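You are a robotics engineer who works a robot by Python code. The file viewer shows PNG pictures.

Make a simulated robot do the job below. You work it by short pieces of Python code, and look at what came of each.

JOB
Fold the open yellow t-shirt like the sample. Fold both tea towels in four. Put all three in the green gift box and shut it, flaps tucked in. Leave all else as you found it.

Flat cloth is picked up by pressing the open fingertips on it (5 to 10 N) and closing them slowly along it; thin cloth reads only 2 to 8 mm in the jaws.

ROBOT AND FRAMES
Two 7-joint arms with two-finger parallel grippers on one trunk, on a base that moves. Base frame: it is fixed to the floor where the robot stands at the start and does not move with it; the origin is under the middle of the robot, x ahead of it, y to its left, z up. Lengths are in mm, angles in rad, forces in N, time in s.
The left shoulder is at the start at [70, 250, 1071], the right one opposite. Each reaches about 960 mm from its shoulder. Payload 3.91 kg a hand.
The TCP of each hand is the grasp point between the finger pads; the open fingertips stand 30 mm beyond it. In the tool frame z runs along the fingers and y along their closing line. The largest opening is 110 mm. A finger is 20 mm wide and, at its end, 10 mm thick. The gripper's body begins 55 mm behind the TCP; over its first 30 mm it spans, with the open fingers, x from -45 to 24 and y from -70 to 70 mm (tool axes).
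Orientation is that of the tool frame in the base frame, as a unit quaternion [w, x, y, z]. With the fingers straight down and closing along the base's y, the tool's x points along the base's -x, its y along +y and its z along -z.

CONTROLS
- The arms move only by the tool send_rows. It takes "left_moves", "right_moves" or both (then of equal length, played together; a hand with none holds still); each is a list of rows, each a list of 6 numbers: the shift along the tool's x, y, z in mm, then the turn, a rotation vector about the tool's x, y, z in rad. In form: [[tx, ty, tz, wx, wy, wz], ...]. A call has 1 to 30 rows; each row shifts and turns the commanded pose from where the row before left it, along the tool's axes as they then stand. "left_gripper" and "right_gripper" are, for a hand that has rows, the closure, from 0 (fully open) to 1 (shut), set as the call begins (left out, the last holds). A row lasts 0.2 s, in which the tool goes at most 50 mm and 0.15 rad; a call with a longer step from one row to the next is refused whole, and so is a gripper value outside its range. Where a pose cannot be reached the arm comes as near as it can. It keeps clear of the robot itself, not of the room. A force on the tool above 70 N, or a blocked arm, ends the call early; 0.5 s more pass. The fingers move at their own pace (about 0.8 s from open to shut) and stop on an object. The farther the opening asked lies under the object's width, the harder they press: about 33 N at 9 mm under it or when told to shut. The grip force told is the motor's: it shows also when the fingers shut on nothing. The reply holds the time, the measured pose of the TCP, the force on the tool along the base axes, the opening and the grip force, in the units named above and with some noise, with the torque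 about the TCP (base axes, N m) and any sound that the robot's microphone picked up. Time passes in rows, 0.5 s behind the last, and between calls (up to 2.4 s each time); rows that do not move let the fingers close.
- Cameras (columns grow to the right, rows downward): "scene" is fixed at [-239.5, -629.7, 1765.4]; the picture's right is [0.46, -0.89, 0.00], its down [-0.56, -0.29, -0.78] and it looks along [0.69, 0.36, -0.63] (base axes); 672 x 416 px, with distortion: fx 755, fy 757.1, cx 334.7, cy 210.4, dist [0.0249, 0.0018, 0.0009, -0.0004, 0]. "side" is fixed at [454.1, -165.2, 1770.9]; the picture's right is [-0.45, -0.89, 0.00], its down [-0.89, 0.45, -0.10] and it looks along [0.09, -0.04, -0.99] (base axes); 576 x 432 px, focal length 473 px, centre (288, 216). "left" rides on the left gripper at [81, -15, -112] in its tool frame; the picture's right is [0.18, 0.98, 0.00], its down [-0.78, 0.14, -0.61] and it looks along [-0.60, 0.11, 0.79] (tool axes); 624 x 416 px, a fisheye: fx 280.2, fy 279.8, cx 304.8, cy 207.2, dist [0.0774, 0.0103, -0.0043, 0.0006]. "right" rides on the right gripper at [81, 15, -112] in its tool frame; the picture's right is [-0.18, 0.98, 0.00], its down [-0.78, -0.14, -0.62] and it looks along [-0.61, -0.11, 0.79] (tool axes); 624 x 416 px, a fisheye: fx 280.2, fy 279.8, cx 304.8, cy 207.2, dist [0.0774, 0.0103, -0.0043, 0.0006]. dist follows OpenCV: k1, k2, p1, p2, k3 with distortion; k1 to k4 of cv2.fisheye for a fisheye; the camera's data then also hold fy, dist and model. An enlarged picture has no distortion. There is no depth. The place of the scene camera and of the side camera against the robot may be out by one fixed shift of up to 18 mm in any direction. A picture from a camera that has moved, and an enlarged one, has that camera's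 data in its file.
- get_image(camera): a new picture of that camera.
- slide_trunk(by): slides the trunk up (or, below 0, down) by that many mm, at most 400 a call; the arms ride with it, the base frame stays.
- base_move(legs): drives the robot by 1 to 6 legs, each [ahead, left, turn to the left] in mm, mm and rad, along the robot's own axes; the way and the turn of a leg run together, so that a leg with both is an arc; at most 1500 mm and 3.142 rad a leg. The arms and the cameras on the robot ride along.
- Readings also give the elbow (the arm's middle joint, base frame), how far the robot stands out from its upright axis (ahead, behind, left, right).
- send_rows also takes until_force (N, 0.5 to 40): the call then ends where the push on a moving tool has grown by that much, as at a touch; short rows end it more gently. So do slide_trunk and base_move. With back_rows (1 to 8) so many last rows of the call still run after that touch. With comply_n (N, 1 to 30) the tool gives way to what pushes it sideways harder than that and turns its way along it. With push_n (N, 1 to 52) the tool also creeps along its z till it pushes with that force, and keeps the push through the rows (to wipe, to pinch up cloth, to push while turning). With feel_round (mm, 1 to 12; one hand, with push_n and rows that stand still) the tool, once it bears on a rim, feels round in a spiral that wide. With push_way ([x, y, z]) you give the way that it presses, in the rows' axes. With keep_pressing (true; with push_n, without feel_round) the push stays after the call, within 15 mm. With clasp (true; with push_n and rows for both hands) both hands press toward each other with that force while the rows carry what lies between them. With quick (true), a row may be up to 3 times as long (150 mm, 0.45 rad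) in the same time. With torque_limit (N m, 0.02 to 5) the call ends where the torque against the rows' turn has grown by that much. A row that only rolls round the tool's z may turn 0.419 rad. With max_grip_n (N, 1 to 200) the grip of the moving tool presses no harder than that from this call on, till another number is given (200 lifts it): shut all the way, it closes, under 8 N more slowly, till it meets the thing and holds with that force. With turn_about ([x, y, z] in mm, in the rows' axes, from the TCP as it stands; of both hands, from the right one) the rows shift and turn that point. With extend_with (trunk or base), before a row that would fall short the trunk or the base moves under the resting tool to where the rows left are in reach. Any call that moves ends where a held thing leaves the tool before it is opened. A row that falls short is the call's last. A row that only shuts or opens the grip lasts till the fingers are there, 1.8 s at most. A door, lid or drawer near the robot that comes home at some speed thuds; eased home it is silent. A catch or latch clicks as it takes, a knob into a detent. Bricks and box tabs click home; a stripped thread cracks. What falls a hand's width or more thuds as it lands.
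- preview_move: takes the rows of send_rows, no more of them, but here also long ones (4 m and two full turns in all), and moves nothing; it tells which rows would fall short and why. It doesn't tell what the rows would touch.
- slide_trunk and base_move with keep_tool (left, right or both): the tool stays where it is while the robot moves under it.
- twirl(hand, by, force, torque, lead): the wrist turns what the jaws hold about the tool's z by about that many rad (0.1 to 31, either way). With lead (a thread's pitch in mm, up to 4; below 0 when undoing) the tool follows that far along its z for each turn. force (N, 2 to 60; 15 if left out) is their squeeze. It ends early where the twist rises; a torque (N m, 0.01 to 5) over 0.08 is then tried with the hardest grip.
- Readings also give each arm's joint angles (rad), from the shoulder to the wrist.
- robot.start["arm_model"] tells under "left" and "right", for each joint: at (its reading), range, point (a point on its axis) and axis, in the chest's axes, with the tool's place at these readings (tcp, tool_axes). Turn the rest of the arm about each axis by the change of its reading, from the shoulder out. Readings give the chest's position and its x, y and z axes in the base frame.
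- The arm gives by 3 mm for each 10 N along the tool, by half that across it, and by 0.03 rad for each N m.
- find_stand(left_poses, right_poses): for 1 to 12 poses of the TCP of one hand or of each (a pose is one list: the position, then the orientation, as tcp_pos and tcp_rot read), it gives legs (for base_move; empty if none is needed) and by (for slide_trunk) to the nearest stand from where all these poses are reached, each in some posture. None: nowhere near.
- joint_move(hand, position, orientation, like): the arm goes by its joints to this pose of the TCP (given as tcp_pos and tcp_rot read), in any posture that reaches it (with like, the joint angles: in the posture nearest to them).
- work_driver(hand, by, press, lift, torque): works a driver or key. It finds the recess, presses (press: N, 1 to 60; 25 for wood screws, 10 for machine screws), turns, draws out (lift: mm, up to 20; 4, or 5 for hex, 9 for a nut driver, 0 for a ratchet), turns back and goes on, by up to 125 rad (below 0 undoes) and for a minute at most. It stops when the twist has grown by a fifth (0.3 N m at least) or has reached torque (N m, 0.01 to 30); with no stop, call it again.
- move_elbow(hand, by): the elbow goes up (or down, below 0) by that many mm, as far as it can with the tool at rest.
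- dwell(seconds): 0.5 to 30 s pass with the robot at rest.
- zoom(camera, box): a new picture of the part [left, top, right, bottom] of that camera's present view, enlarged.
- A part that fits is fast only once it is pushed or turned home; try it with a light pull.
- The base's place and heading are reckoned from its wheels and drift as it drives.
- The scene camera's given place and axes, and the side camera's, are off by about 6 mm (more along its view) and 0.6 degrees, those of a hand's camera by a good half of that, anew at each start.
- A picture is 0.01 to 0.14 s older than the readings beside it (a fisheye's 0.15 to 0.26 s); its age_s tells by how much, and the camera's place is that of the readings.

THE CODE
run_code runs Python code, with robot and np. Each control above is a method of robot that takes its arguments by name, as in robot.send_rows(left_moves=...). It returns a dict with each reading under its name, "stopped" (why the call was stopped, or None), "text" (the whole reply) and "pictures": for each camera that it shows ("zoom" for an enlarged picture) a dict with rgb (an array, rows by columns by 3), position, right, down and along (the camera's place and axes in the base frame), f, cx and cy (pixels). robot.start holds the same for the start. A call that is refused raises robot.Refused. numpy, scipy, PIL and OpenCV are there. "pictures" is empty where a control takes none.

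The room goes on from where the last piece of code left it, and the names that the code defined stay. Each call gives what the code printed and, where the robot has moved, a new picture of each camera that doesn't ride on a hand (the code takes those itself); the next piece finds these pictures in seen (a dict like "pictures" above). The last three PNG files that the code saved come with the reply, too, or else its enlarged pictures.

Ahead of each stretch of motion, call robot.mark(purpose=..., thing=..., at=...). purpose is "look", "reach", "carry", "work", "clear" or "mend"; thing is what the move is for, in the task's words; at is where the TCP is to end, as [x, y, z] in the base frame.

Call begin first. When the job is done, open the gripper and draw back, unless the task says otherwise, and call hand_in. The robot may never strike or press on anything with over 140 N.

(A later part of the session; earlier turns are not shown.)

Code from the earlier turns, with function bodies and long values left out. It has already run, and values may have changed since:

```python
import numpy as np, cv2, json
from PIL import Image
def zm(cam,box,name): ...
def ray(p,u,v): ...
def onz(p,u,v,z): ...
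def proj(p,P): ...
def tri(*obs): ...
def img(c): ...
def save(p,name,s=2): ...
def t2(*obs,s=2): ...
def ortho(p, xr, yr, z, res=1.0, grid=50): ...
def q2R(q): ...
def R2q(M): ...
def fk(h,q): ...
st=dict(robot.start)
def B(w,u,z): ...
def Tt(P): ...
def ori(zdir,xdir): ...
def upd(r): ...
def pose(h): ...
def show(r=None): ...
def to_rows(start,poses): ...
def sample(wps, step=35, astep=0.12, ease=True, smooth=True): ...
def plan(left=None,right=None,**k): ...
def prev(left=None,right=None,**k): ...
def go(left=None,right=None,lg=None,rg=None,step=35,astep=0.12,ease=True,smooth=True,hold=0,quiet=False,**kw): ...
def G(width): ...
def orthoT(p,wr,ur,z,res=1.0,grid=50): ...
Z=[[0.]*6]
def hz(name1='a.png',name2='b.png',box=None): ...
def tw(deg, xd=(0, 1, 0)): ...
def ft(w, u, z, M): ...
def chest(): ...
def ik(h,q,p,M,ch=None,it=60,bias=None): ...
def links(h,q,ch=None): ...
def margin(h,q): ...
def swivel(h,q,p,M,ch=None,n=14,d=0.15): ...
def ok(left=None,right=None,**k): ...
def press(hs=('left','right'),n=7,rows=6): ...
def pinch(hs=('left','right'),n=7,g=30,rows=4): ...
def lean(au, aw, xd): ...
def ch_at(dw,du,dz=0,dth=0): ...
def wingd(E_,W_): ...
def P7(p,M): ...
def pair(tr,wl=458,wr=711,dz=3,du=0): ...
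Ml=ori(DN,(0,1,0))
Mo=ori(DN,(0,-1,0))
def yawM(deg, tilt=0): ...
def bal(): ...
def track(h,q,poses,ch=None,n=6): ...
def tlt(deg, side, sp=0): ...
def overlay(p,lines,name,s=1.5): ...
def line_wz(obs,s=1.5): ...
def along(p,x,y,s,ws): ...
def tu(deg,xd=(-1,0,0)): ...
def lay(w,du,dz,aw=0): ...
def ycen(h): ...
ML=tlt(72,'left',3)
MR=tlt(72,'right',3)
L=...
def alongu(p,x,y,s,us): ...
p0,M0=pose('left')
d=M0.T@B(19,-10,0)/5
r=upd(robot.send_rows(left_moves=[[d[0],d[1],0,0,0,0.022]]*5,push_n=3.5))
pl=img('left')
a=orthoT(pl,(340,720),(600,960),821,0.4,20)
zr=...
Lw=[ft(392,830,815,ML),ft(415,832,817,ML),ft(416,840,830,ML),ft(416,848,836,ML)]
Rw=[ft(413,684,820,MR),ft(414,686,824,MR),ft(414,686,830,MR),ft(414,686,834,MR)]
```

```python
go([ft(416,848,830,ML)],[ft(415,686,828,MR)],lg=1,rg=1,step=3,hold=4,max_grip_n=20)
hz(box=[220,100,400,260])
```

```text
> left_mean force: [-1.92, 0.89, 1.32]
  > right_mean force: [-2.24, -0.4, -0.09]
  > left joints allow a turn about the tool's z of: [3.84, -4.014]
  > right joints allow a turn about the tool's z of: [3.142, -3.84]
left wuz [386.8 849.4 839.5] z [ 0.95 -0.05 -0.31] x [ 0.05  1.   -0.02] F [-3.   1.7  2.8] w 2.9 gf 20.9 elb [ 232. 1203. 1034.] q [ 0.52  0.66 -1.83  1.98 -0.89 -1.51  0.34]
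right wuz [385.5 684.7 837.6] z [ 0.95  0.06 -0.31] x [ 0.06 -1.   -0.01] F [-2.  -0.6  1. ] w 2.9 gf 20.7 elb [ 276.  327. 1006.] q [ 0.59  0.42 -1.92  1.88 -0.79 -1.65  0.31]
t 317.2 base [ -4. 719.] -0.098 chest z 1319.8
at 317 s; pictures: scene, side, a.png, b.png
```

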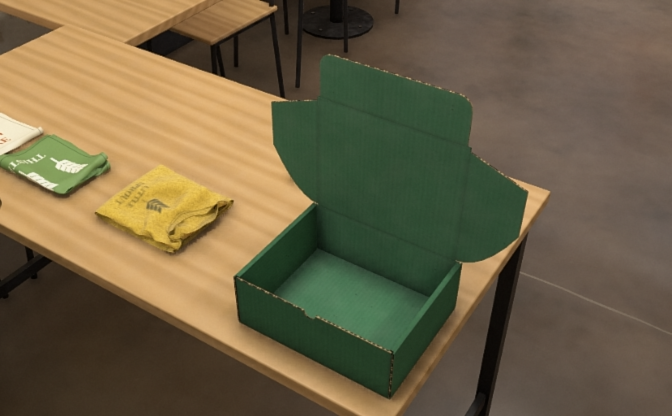

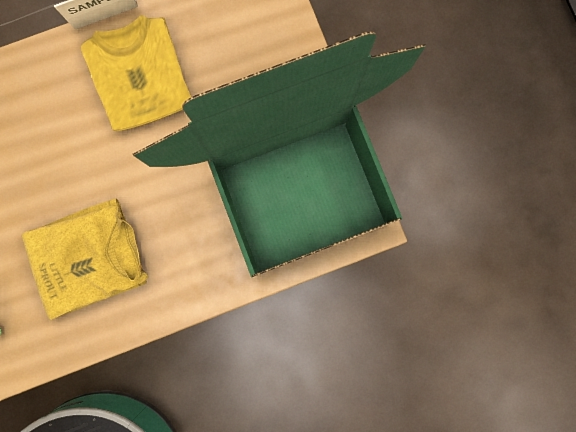

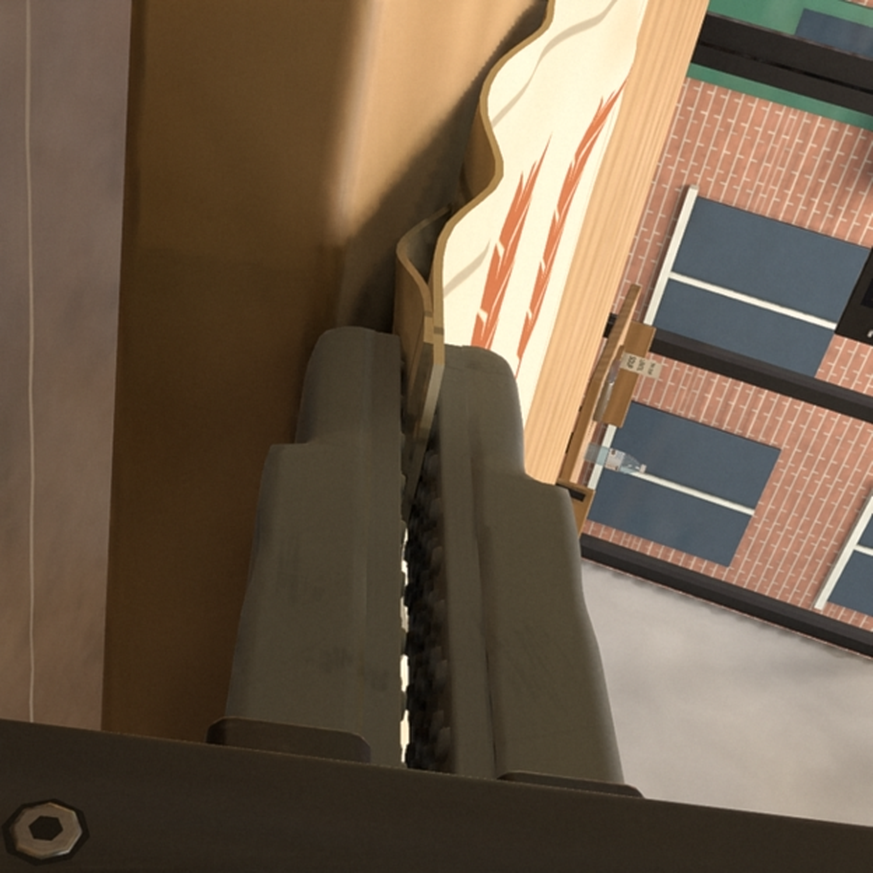

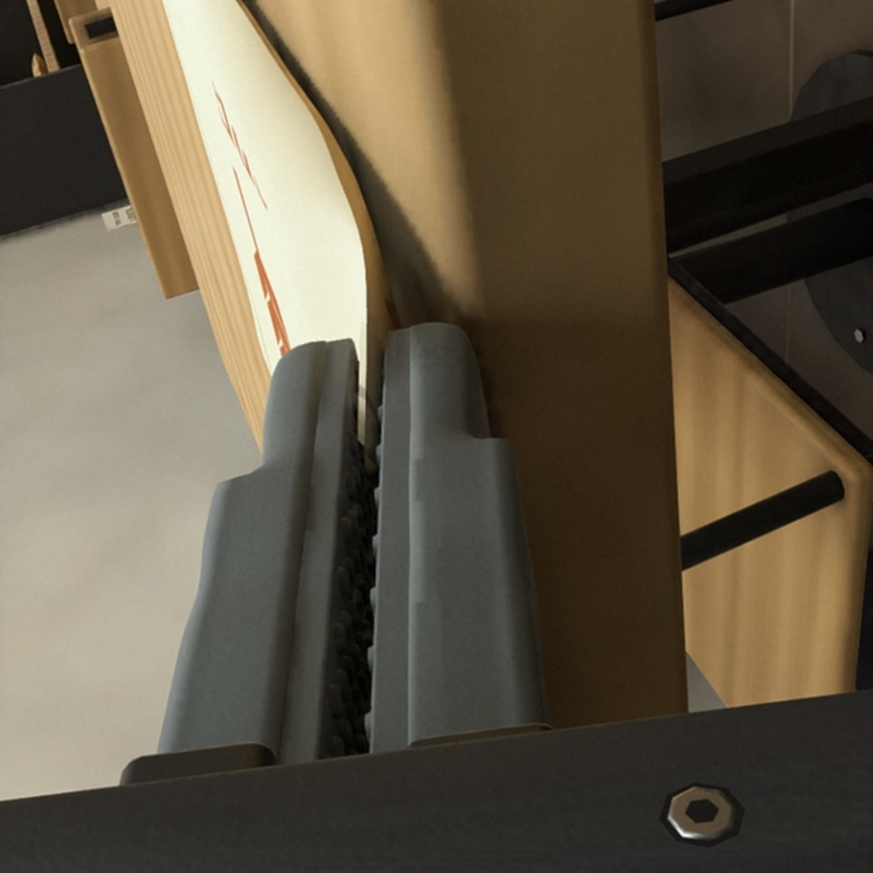

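```python
Lw=[ft(422,848,862,tlt(56,'left',3)),ft(440,846,886,tlt(32,'left',3)),ft(460,843,896,tlt(8,'left',3))]
Rw=[ft(421,685,862,tlt(56,'right',3)),ft(440,681,886,tlt(32,'right',3)),ft(460,676,896,tlt(8,'right',3))]
if ok(Lw,Rw,step=25):
    robot.mark(purpose='work',thing='white tea towel, second fold',at=list(B(670,838,856)))
    r=go(Lw,Rw,step=25)
    if not r['stopped'] and min(st['left_grip_width'],st['right_grip_width'])>2.0:
        r=upd(robot.base_move(legs=[[140,0,0]])); show(r)
    pl=img('left'); pr=img('right')
    a=orthoT(pl,(470,720),(640,940),821,0.4,20); b=orthoT(pr,(470,720),(580,880),823,0.4,20)
    save(a,'a.png',1.3) if not isinstance(a,Image.Image) else a.save('a.png')
    save(b,'b.png',1.3) if not isinstance(b,Image.Image) else b.save('b.png')
```

```text
11 rows: every row is in reach
  > left joints allow a turn about the tool's z of: [3.316, -4.363]
  > right joints allow a turn about the tool's z of: [4.189, -3.491]
left wuz [456.4 843.5 926.2] z [ 0.14 -0.05 -0.99] x [ 0.01  1.   -0.05] F [ 0.1 -1.2  0.2] w 2.9 gf 19.5 elb [ 330. 1211. 1125.] q [ 0.91  0.69 -1.41  2.08  0.87 -1.5  -0.22]
right wuz [457.9 674.  926. ] z [ 0.14  0.06 -0.99] x [ 0.01 -1.   -0.06] F [ 0.2  1.2 -0.4] w 2.9 gf 20.3 elb [ 346.  303. 1080.] q [ 0.84  0.48 -1.33  2.    0.8  -1.61 -0.19]
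t 319.8 base [ -4. 719.] -0.098 chest z 1319.7
left wuz [592.9 843.7 926. ] z [ 0.14 -0.05 -0.99] x [ 0.01  1.   -0.05] F [ 0.2 -0.6  0.2] w 2.9 gf 20.2 elb [ 466. 1211. 1125.] q [ 0.91  0.69 -1.41  2.08  0.87 -1.5  -0.22]
right wuz [593.5 674.3 925.6] z [ 0.14  0.06 -0.99] x [ 0.01 -1.   -0.06] F [-0.3  0.8 -0.2] w 2.9 gf 20.6 elb [ 483.  304. 1080.] q [ 0.84  0.48 -1.34  2.    0.8  -1.61 -0.19]
t 321.9 base [137. 721.] -0.093 chest z 1319.7
at 322 s; pictures: scene, side, a.png, b.png
```

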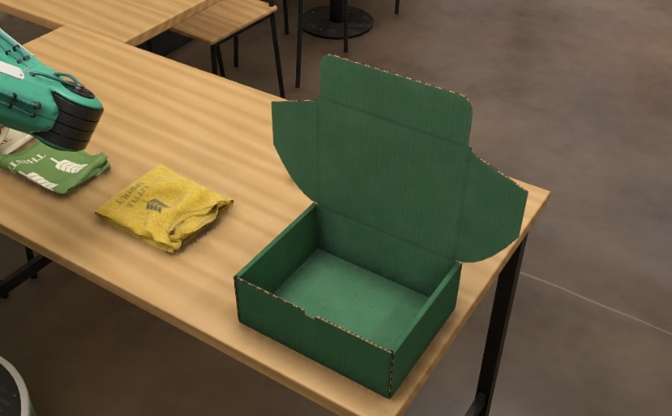

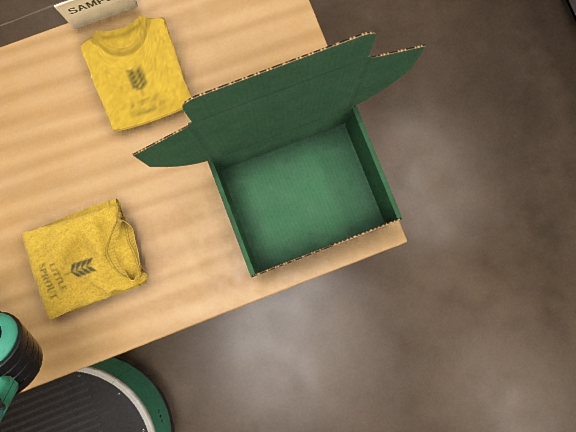

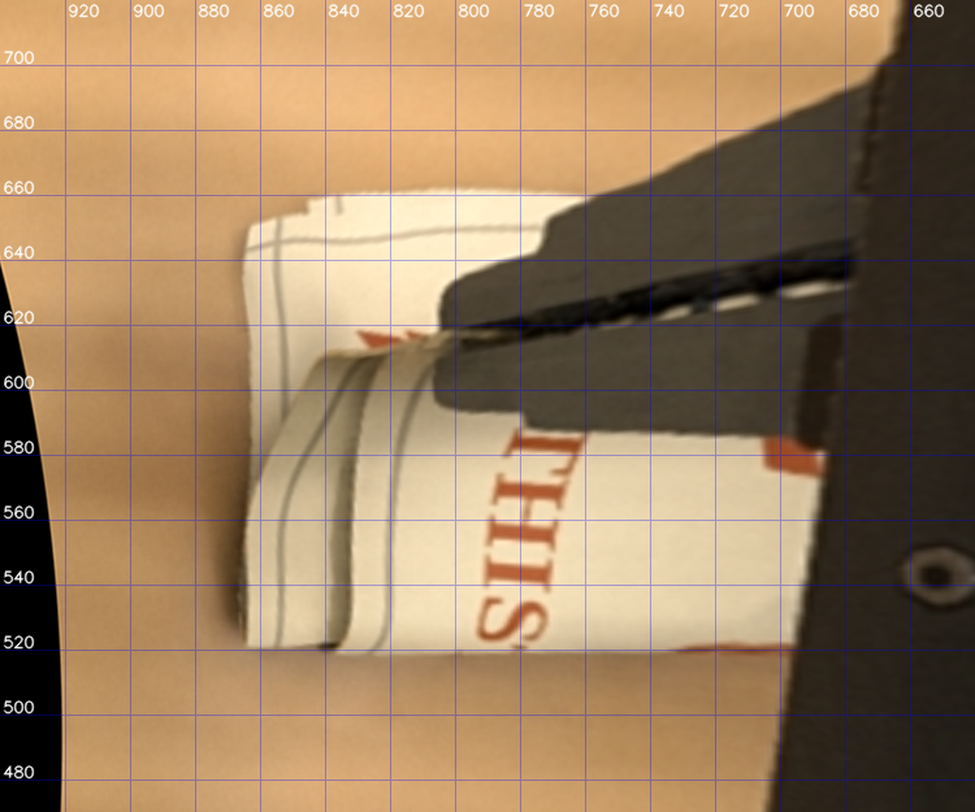

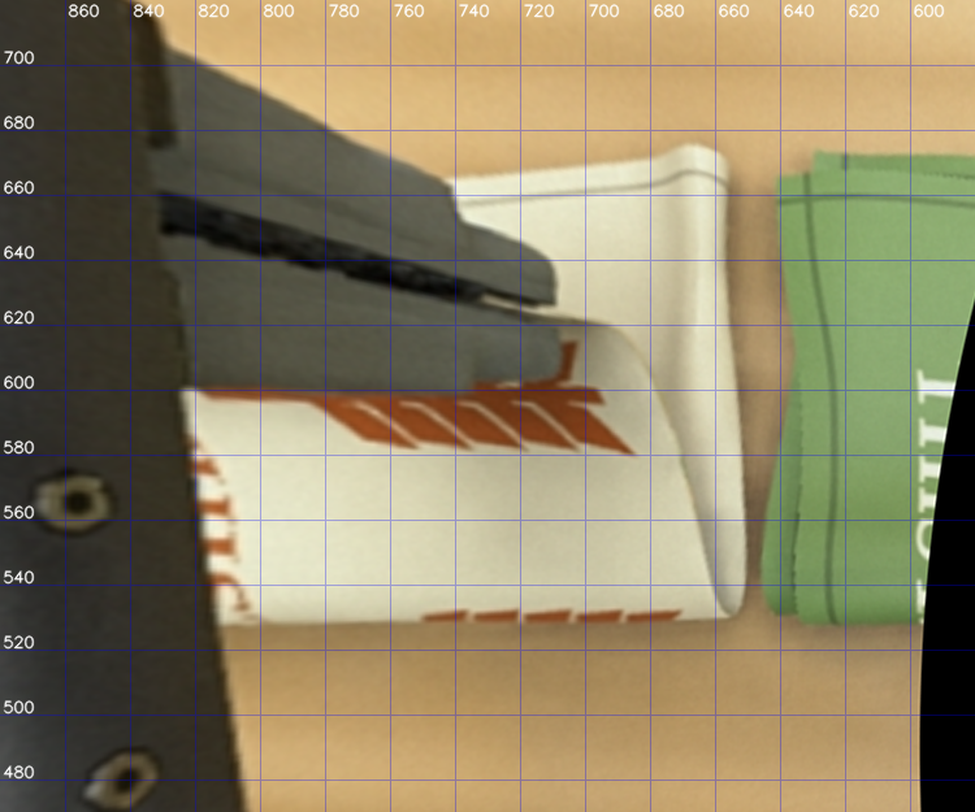

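```python
Lw=[ft(616,842,875,tlt(-20,'left',3)),ft(637,840,837,tlt(-42,'left',3))]
Rw=[ft(623,674,876,tlt(-20,'right',3)),ft(650,673,839,tlt(-42,'right',3))]
if ok(Lw,Rw,step=22):
    r=go(Lw,Rw,step=22)
    hz(box=[150,40,470,300])
```

```text
9 rows: every row is in reach
  > left joints allow a turn about the tool's z of: [2.094, -3.665]
  > right joints allow a turn about the tool's z of: [3.665, -2.269]
left wuz [656.6 841.2 859. ] z [-0.67 -0.05 -0.74] x [-0.04  1.   -0.04] F [ 0.7 -2.3  0.1] w 2.9 gf 20.3 elb [ 520. 1098. 1099.] q [ 0.94  0.37 -1.34  1.18  1.59 -1.81 -0.74]
right wuz [669.9 671.7 861.8] z [-0.67  0.06 -0.74] x [-0.04 -1.   -0.04] F [-1.1  2.7 -0.2] w 2.9 gf 20.0 elb [ 533.  412. 1091.] q [ 0.94  0.2  -1.29  1.04  1.54 -1.84 -0.72]
t 324.4 base [137. 721.] -0.093 chest z 1320.0
at 325 s; pictures: scene, side, a.png, b.png
```

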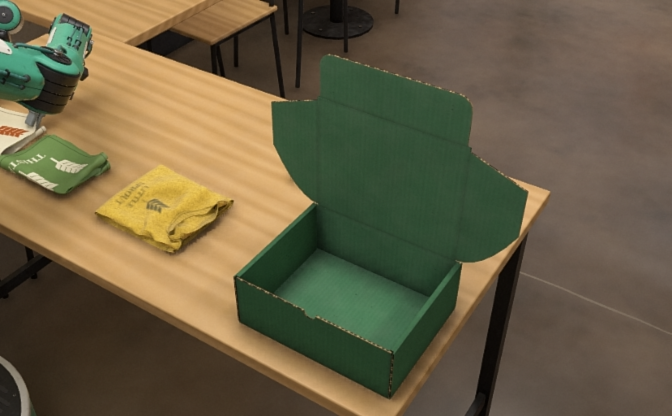

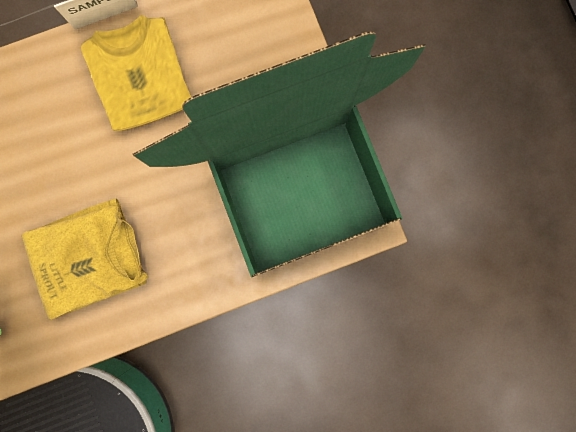

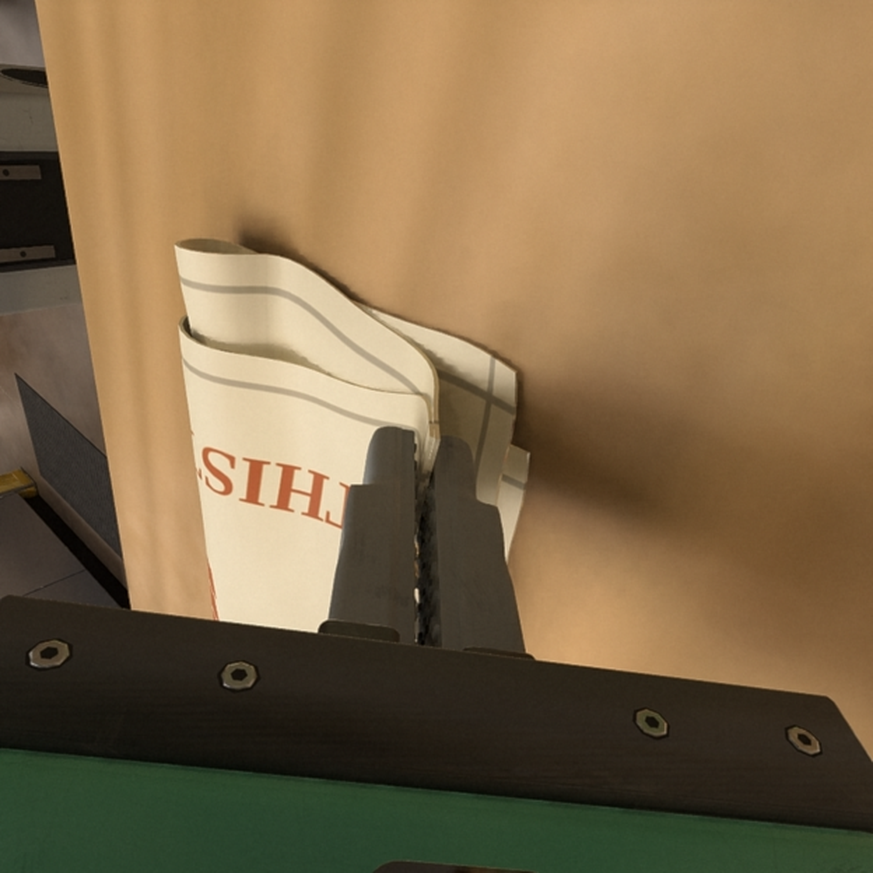

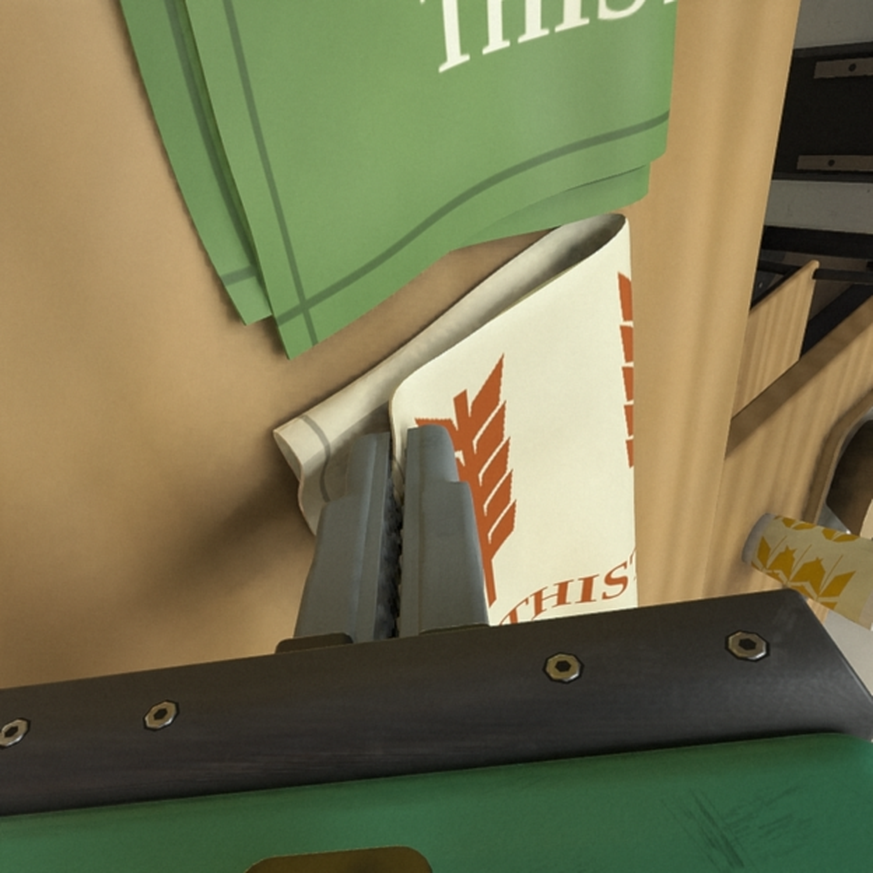

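```python
Ml45=tlt(-42,'left',3); Mr45=tlt(-42,'right',3)
L1=[ft(636,840,842,Ml45),ft(640,840,844,Ml45)]; R1=[ft(649,673,844,Mr45),ft(653,673,846,Mr45)]
Lw=[ft(664,840,860,Ml45),ft(660,820,915,tlt(-22,'left',2)),ft(590,765,895,Ml)]
Rw=[ft(677,673,862,Mr45),ft(665,640,915,tlt(-22,'right',2)),ft(590,540,895,Mo)]
if ok(L1+Lw,R1+Rw,step=25):
    robot.mark(purpose='clear',thing='white tea towel',at=list(B(590,765,925)))
    go(L1,R1,lg=G(19),rg=G(19),step=4,quiet=True)
    r=go(Lw,Rw,step=25)
    pl=img('left'); pr=img('right')
    a=orthoT(pl,(380,720),(600,940),826,0.4,20); b=orthoT(pr,(380,720),(400,740),826,0.4,20)
    save(a,'a.png',1.1) if not isinstance(a,Image.Image) else a.save('a.png')
    save(b,'b.png',1.1) if not isinstance(b,Image.Image) else b.save('b.png')
    Image.fromarray(np.vstack([np.array(Image.fromarray(pl['rgb']).resize((1248,832),Image.LANCZOS)),np.array(Image.fromarray(pr['rgb']).resize((1248,832),Image.LANCZOS))])).save('c.png')
```

```text
11 rows: every row is in reach
  > left joints allow a turn about the tool's z of: [2.967, -3.491]
  > right joints allow a turn about the tool's z of: [3.84, -2.793]
left wuz [589.8 764.6 924.7] z [ 0.  0. -1.] x [0. 1. 0.] F [ 0.2  0.  -0.2] w 18.8 gf 0.0 elb [ 517. 1129. 1116.] q [ 0.98  0.45 -1.46  1.92  1.01 -1.6  -0.14]
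right wuz [590.  540.3 925.5] z [ 0. -0. -1.] x [-0. -1.  0.] F [ 0.1 -0.2 -0.1] w 18.8 gf 0.0 elb [ 438.  201. 1134.] q [ 0.87  0.79 -1.32  2.06  1.02 -1.56 -0.36]
t 328.6 base [137. 721.] -0.093 chest z 1319.9
at 329 s; pictures: scene, side, a.png, b.png, c.png
```

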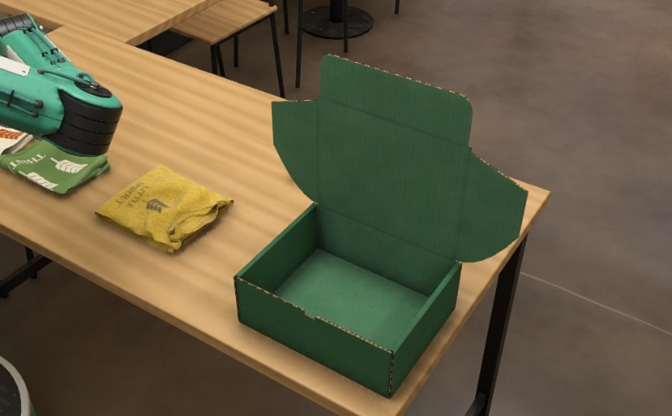

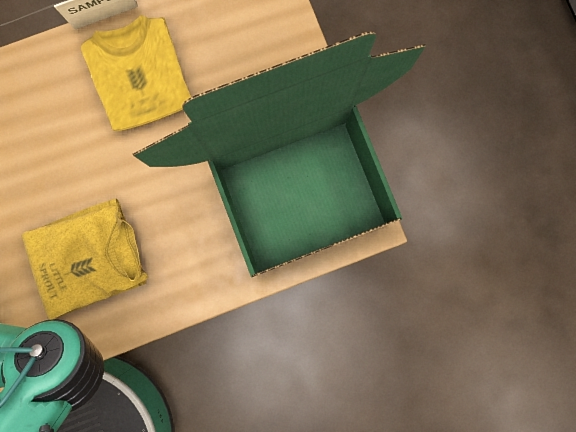

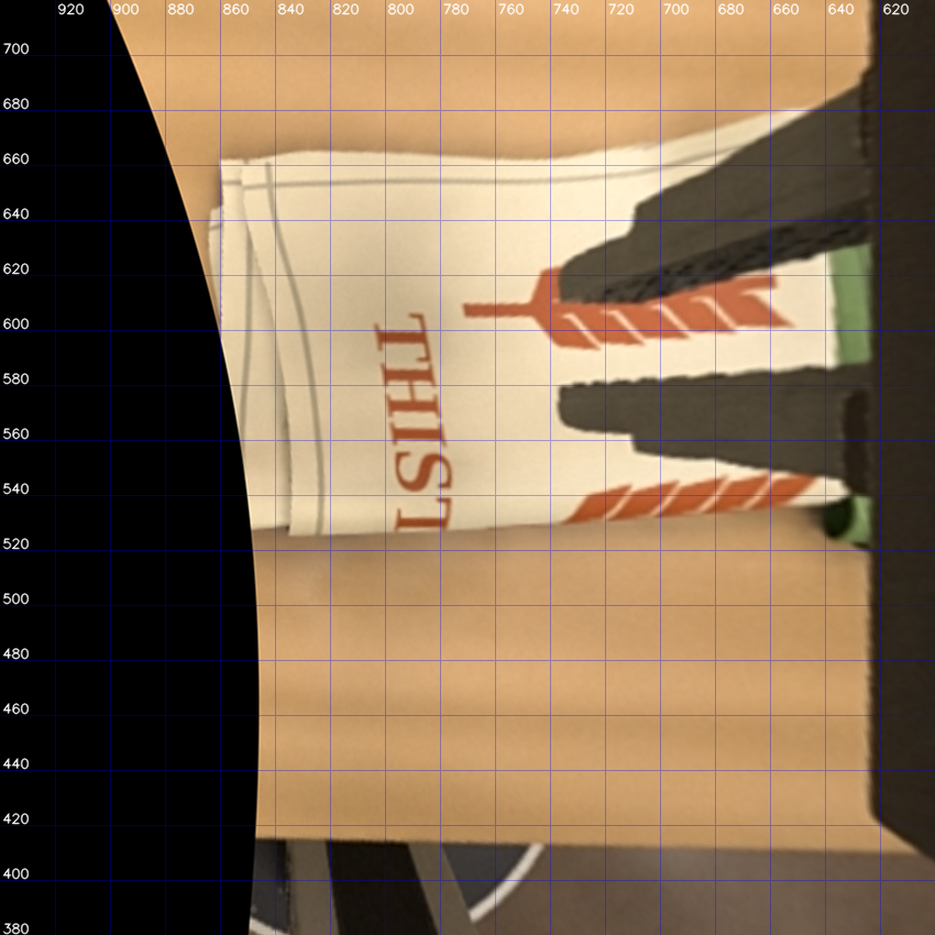

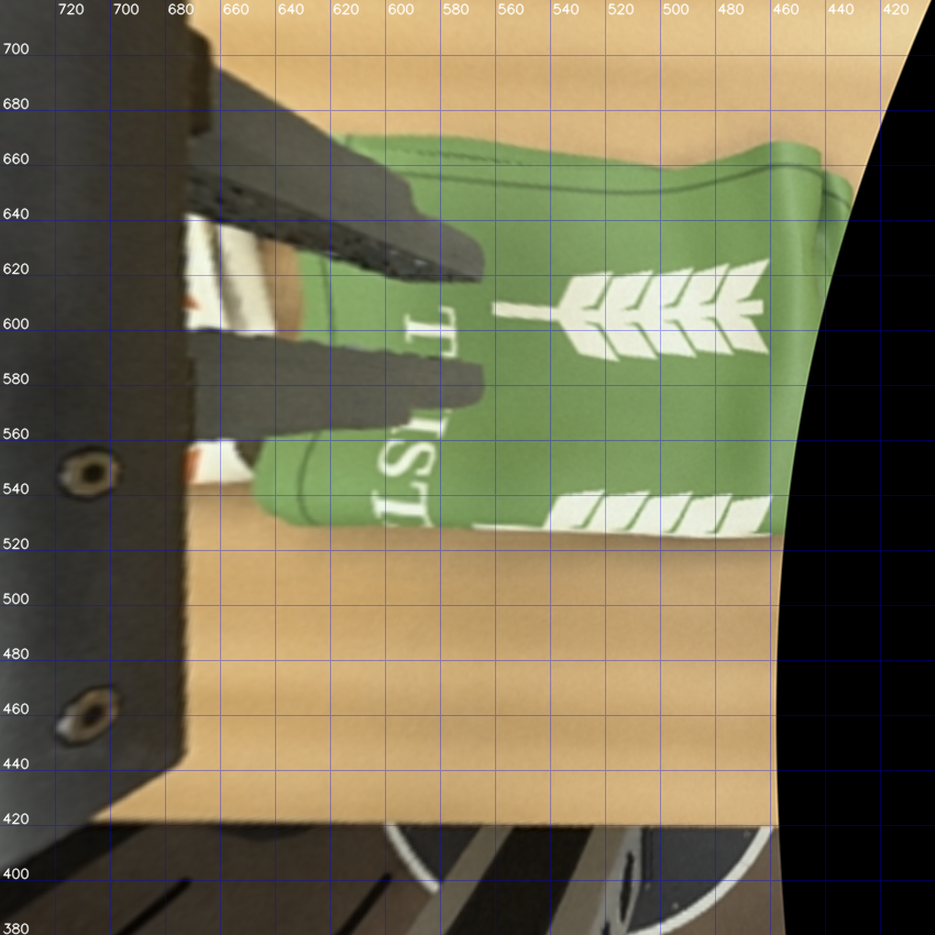

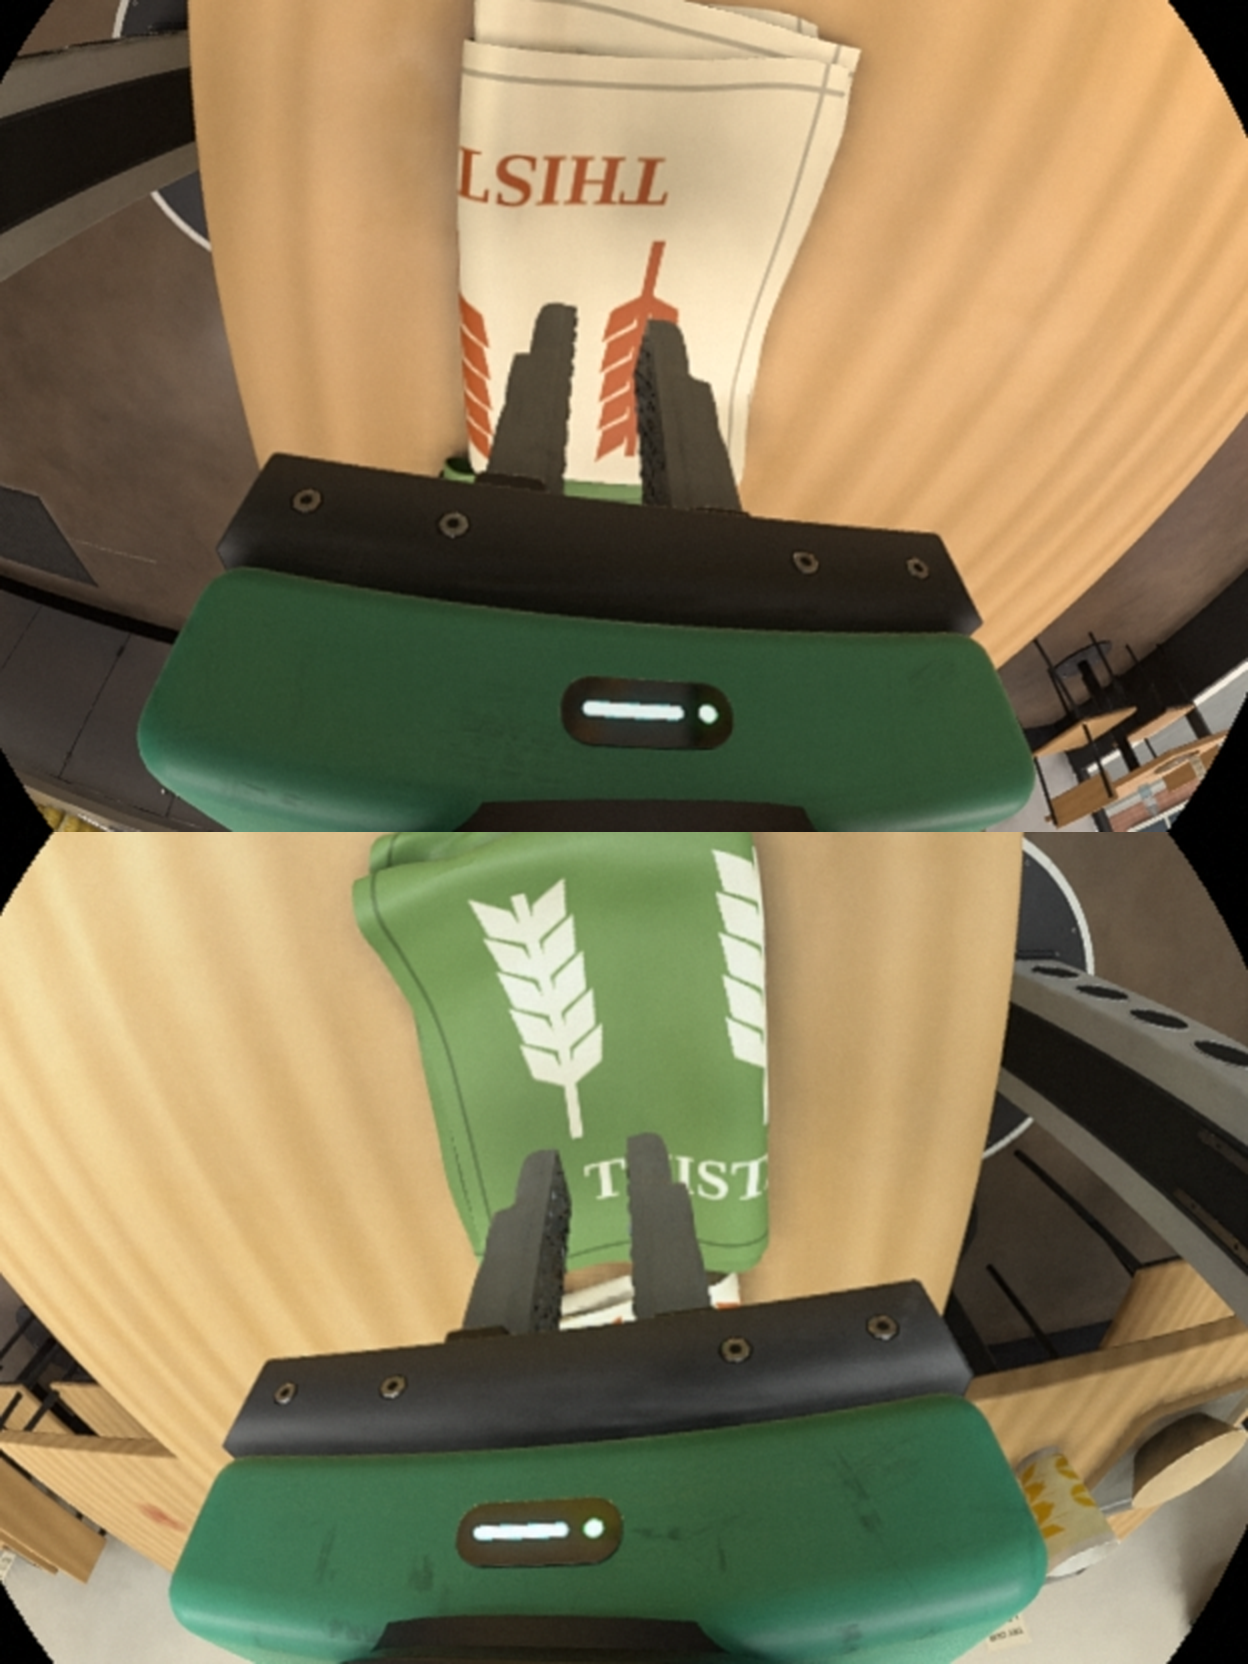

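```python
robot.mark(purpose='reach',thing='folded tea towels, slide to the rim',at=list(B(445,755,855)))
go([ft(588,755,829,Ml)],[ft(585,540,827,Mo)],lg=G(14),rg=G(14),step=25,quiet=True)
for k in range(3):
    r=upd(robot.send_rows(left_moves=Z*2,right_moves=Z*2,push_n=3.5)); print(st['left_force'][2],st['right_force'][2],pose('left')[0][2],pose('right')[0][2])
    if min(st['left_force'][2],st['right_force'][2])>2: break
sp=np.array([8,14,18,20,20,20,18,14,8])/140.
dl=pose('left')[1].T@B(-143,0,0); dr=pose('right')[1].T@B(-134,0,0)
r=upd(robot.send_rows(left_moves=[[dl[0]*s,dl[1]*s,0,0,0,0] for s in sp],right_moves=[[dr[0]*s,dr[1]*s,0,0,0,0] for s in sp],push_n=3.5)); show(r)
pl=img('left'); pr=img('right')
a=orthoT(pl,(340,640),(600,940),826,0.4,20); b=orthoT(pr,(340,640),(400,740),826,0.4,20)
save(a,'a.png',1.1) if not isinstance(a,Image.Image) else a.save('a.png')
save(b,'b.png',1.1) if not isinstance(b,Image.Image) else b.save('b.png')
```

```text
0.0 -0.2 857.6 855.1
0.0 -0.1 854.6 852.5
0.9 0.7 852.8 850.2
  > left joints allow a turn about the tool's z of: [3.84, -4.189]
  > right joints allow a turn about the tool's z of: [4.538, -3.491]
left wuz [446.1 755.8 853.2] z [ 0. -0. -1.] x [ 0.  1. -0.] F [ 2.1 -0.   4.5] w 13.8 gf 0.1 elb [ 462. 1127. 1050.] q [ 0.75  0.45 -1.62  2.09  0.72 -1.59  0.09]
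right wuz [452.9 540.1 850.9] z [ 0.01  0.   -1.  ] x [-0. -1. -0.] F [ 1.7 -0.3  4.8] w 13.7 gf 0.1 elb [ 369.  183. 1095.] q [ 0.61  0.86 -1.46  2.24  0.68 -1.47 -0.18]
t 335.5 base [137. 721.] -0.093 chest z 1319.8
at 336 s; pictures: scene, side, a.png, b.png
```

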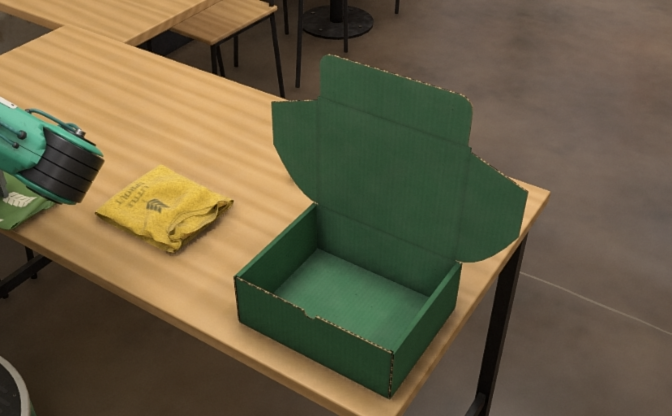

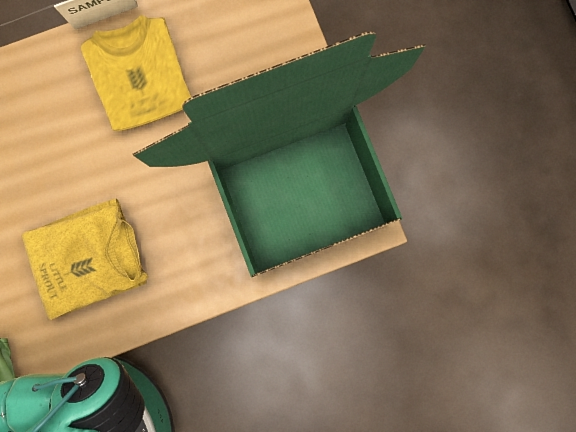

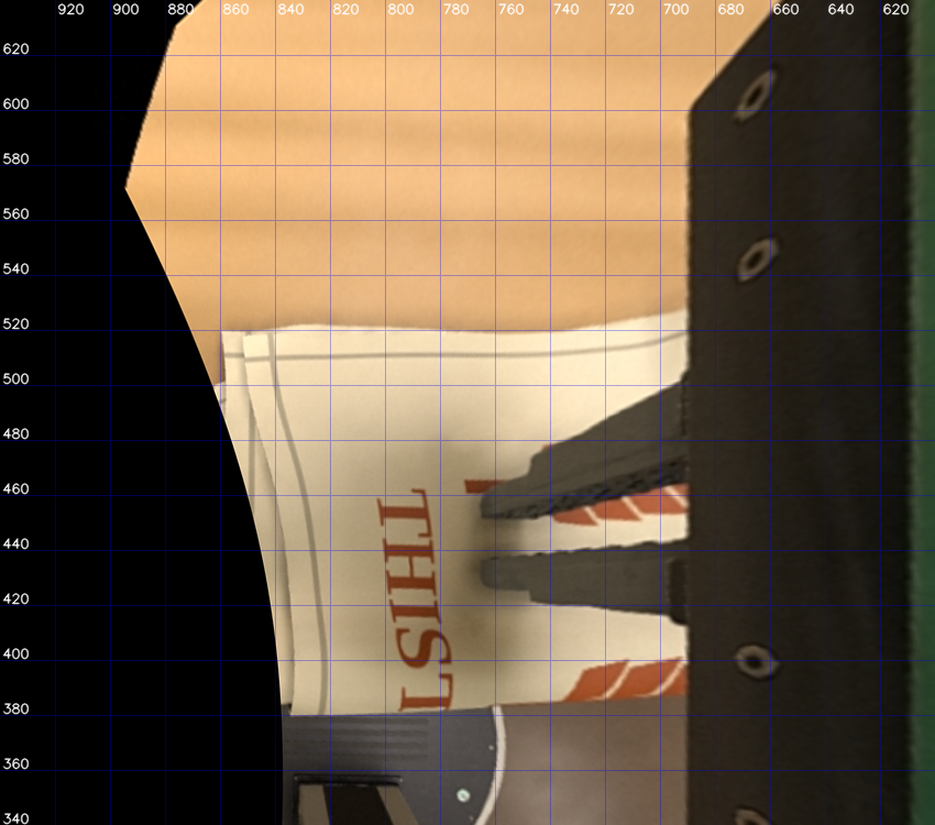

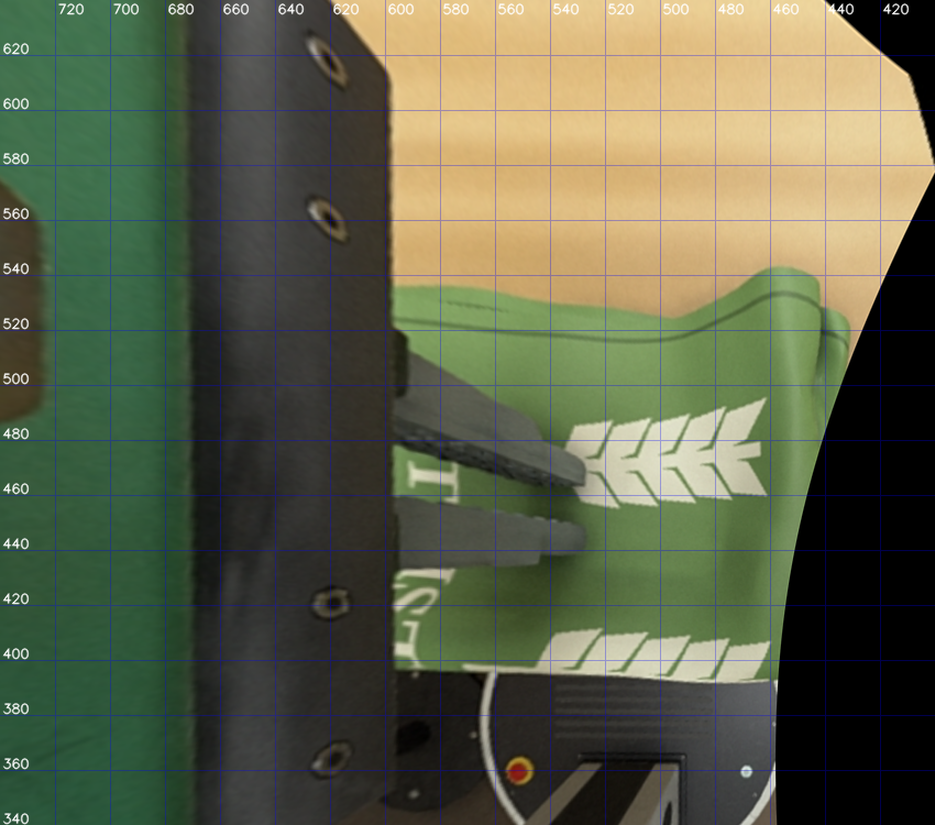

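```python
robot.mark(purpose='reach',thing='white tea towel, folded',at=list(B(384,815,835)))
Lw=[ft(450,762,850,Ml),ft(485,815,880,tlt(28,'left',3))]; Rw=[ft(456,552,850,Mo),ft(485,675,880,tlt(28,'right',3))]
if ok(Lw,Rw,step=35,astep=0.14):
    go(Lw,Rw,step=35,astep=0.14,quiet=True)
    r=upd(robot.base_move(legs=[[-132,0,0]]))
    Lw=[ft(352,816,850,tlt(55,'left',3)),ft(362,816,826,ML)]; Rw=[ft(352,678,850,tlt(55,'right',3)),ft(362,678,828,MR)]
    if ok(Lw,Rw,step=30,astep=0.14):
        go(Lw,Rw,lg=G(55),rg=G(55),step=30,astep=0.14)
        zl=robot.zoom(camera='left',box=[200,60,420,270])['pictures']['zoom']; zr=robot.zoom(camera='right',box=[210,70,410,270])['pictures']['zoom']
        overlay(zl,L,'a.png'); overlay(zr,L,'b.png')
```

```text
6 rows: every row is in reach
7 rows: every row is in reach
  > left joints allow a turn about the tool's z of: [3.665, -2.793]
  > right joints allow a turn about the tool's z of: [2.967, -3.491]
left wuz [332.8 817.3 835.5] z [ 0.95 -0.05 -0.31] x [ 0.05  1.   -0.01] F [0.6 0.6 0. ] w 54.9 gf 0.0 elb [ 250. 1164. 1012.] q [ 0.52  0.54 -2.    1.98 -0.92 -1.72  0.35]
right wuz [333.8 676.6 837.5] z [ 0.95  0.05 -0.31] x [ 0.05 -1.   -0.01] F [-0.3 -0.3 -0.1] w 54.9 gf 0.1 elb [260. 326. 994.] q [ 0.52  0.42 -1.99  1.93 -0.87 -1.76  0.31]
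t 342.1 base [ 11. 722.] -0.097 chest z 1320.4
at 342 s; pictures: scene, side, a.png, b.png
```

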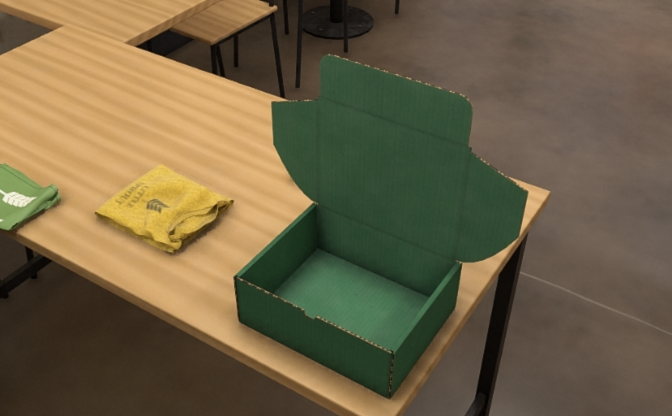

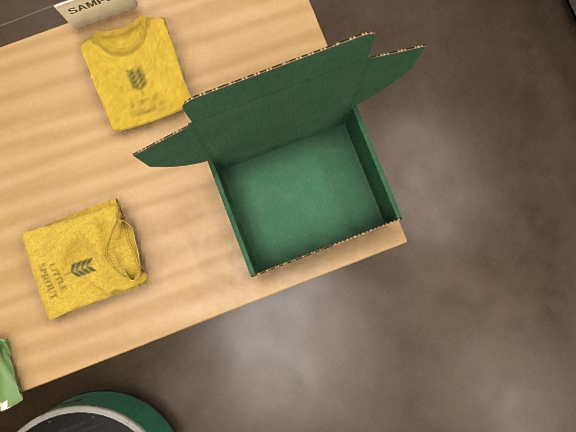

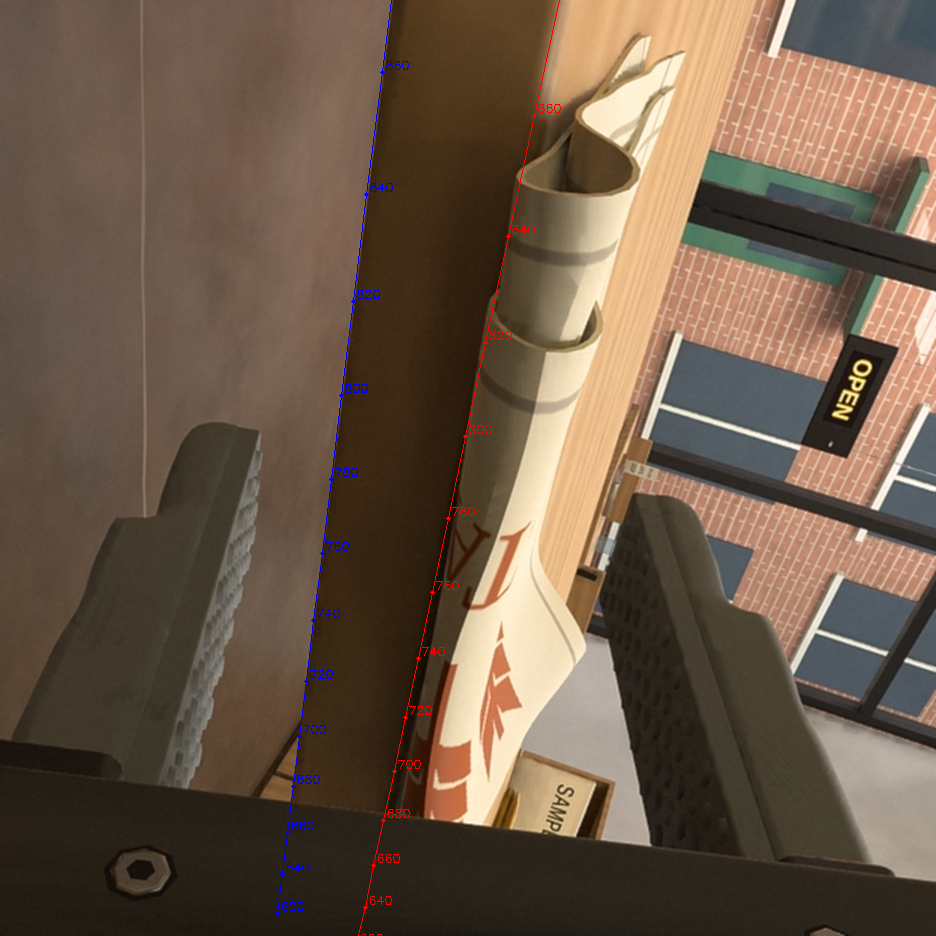

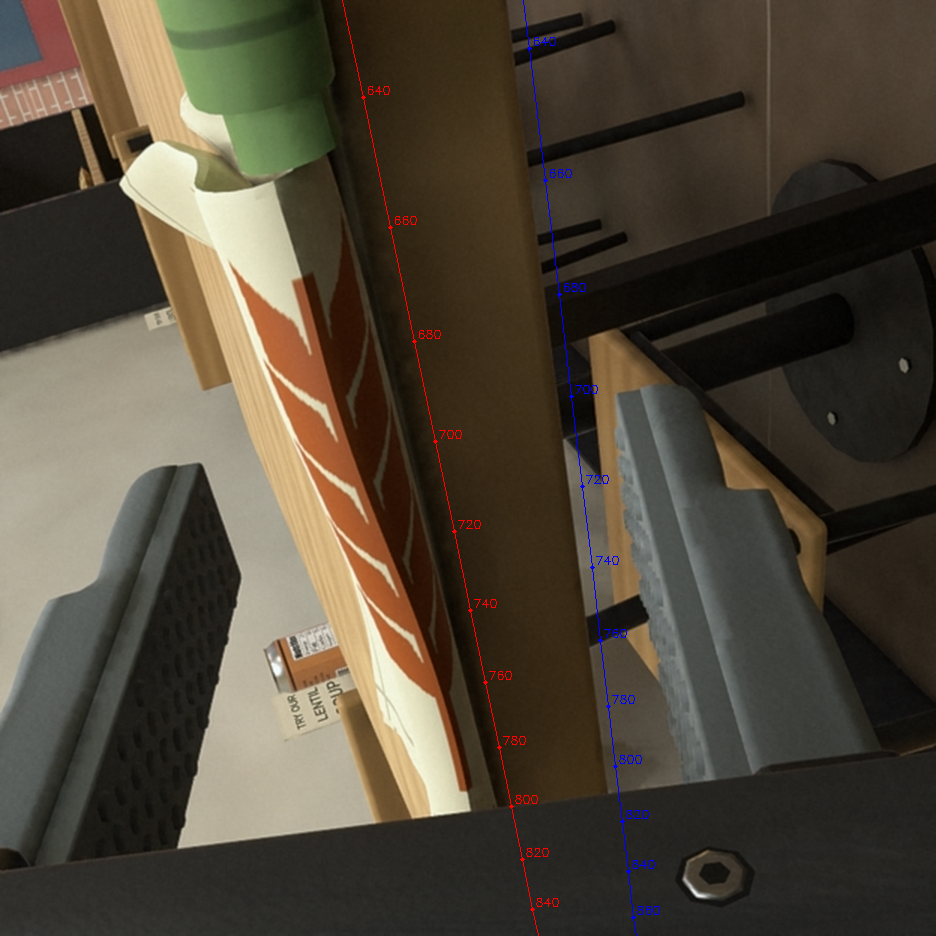

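```python
go([ft(409,815,829,ML)],[ft(412,670,831,MR)],step=16,quiet=True)
r=upd(robot.send_rows(left_moves=Z*5,right_moves=Z*5,left_gripper=1,right_gripper=1,max_grip_n=12)); show(r)
hz(box=[220,90,400,260])
```

```text
> left_mean force: [0.61, 0.29, 0.06]
  > right_mean force: [0.11, -0.21, -0.41]
  > left joints allow a turn about the tool's z of: [3.84, -2.967]
  > right joints allow a turn about the tool's z of: [2.967, -3.84]
left wuz [380.2 816.  838.2] z [ 0.95 -0.05 -0.31] x [ 0.05  1.   -0.02] F [0.7 0.4 0.1] w 5.4 gf 13.3 elb [ 268. 1167. 1024.] q [ 0.58  0.55 -1.95  1.96 -0.84 -1.64  0.35]
right wuz [382.8 668.5 839.8] z [ 0.95  0.06 -0.31] x [ 0.05 -1.   -0.02] F [ 0.1 -0.1  0. ] w 4.2 gf 12.8 elb [ 279.  313. 1012.] q [ 0.59  0.46 -1.94  1.92 -0.81 -1.66  0.32]
t 348.4 base [ 11. 722.] -0.097 chest z 1320.3
at 350 s; pictures: scene, side, a.png, b.png
```

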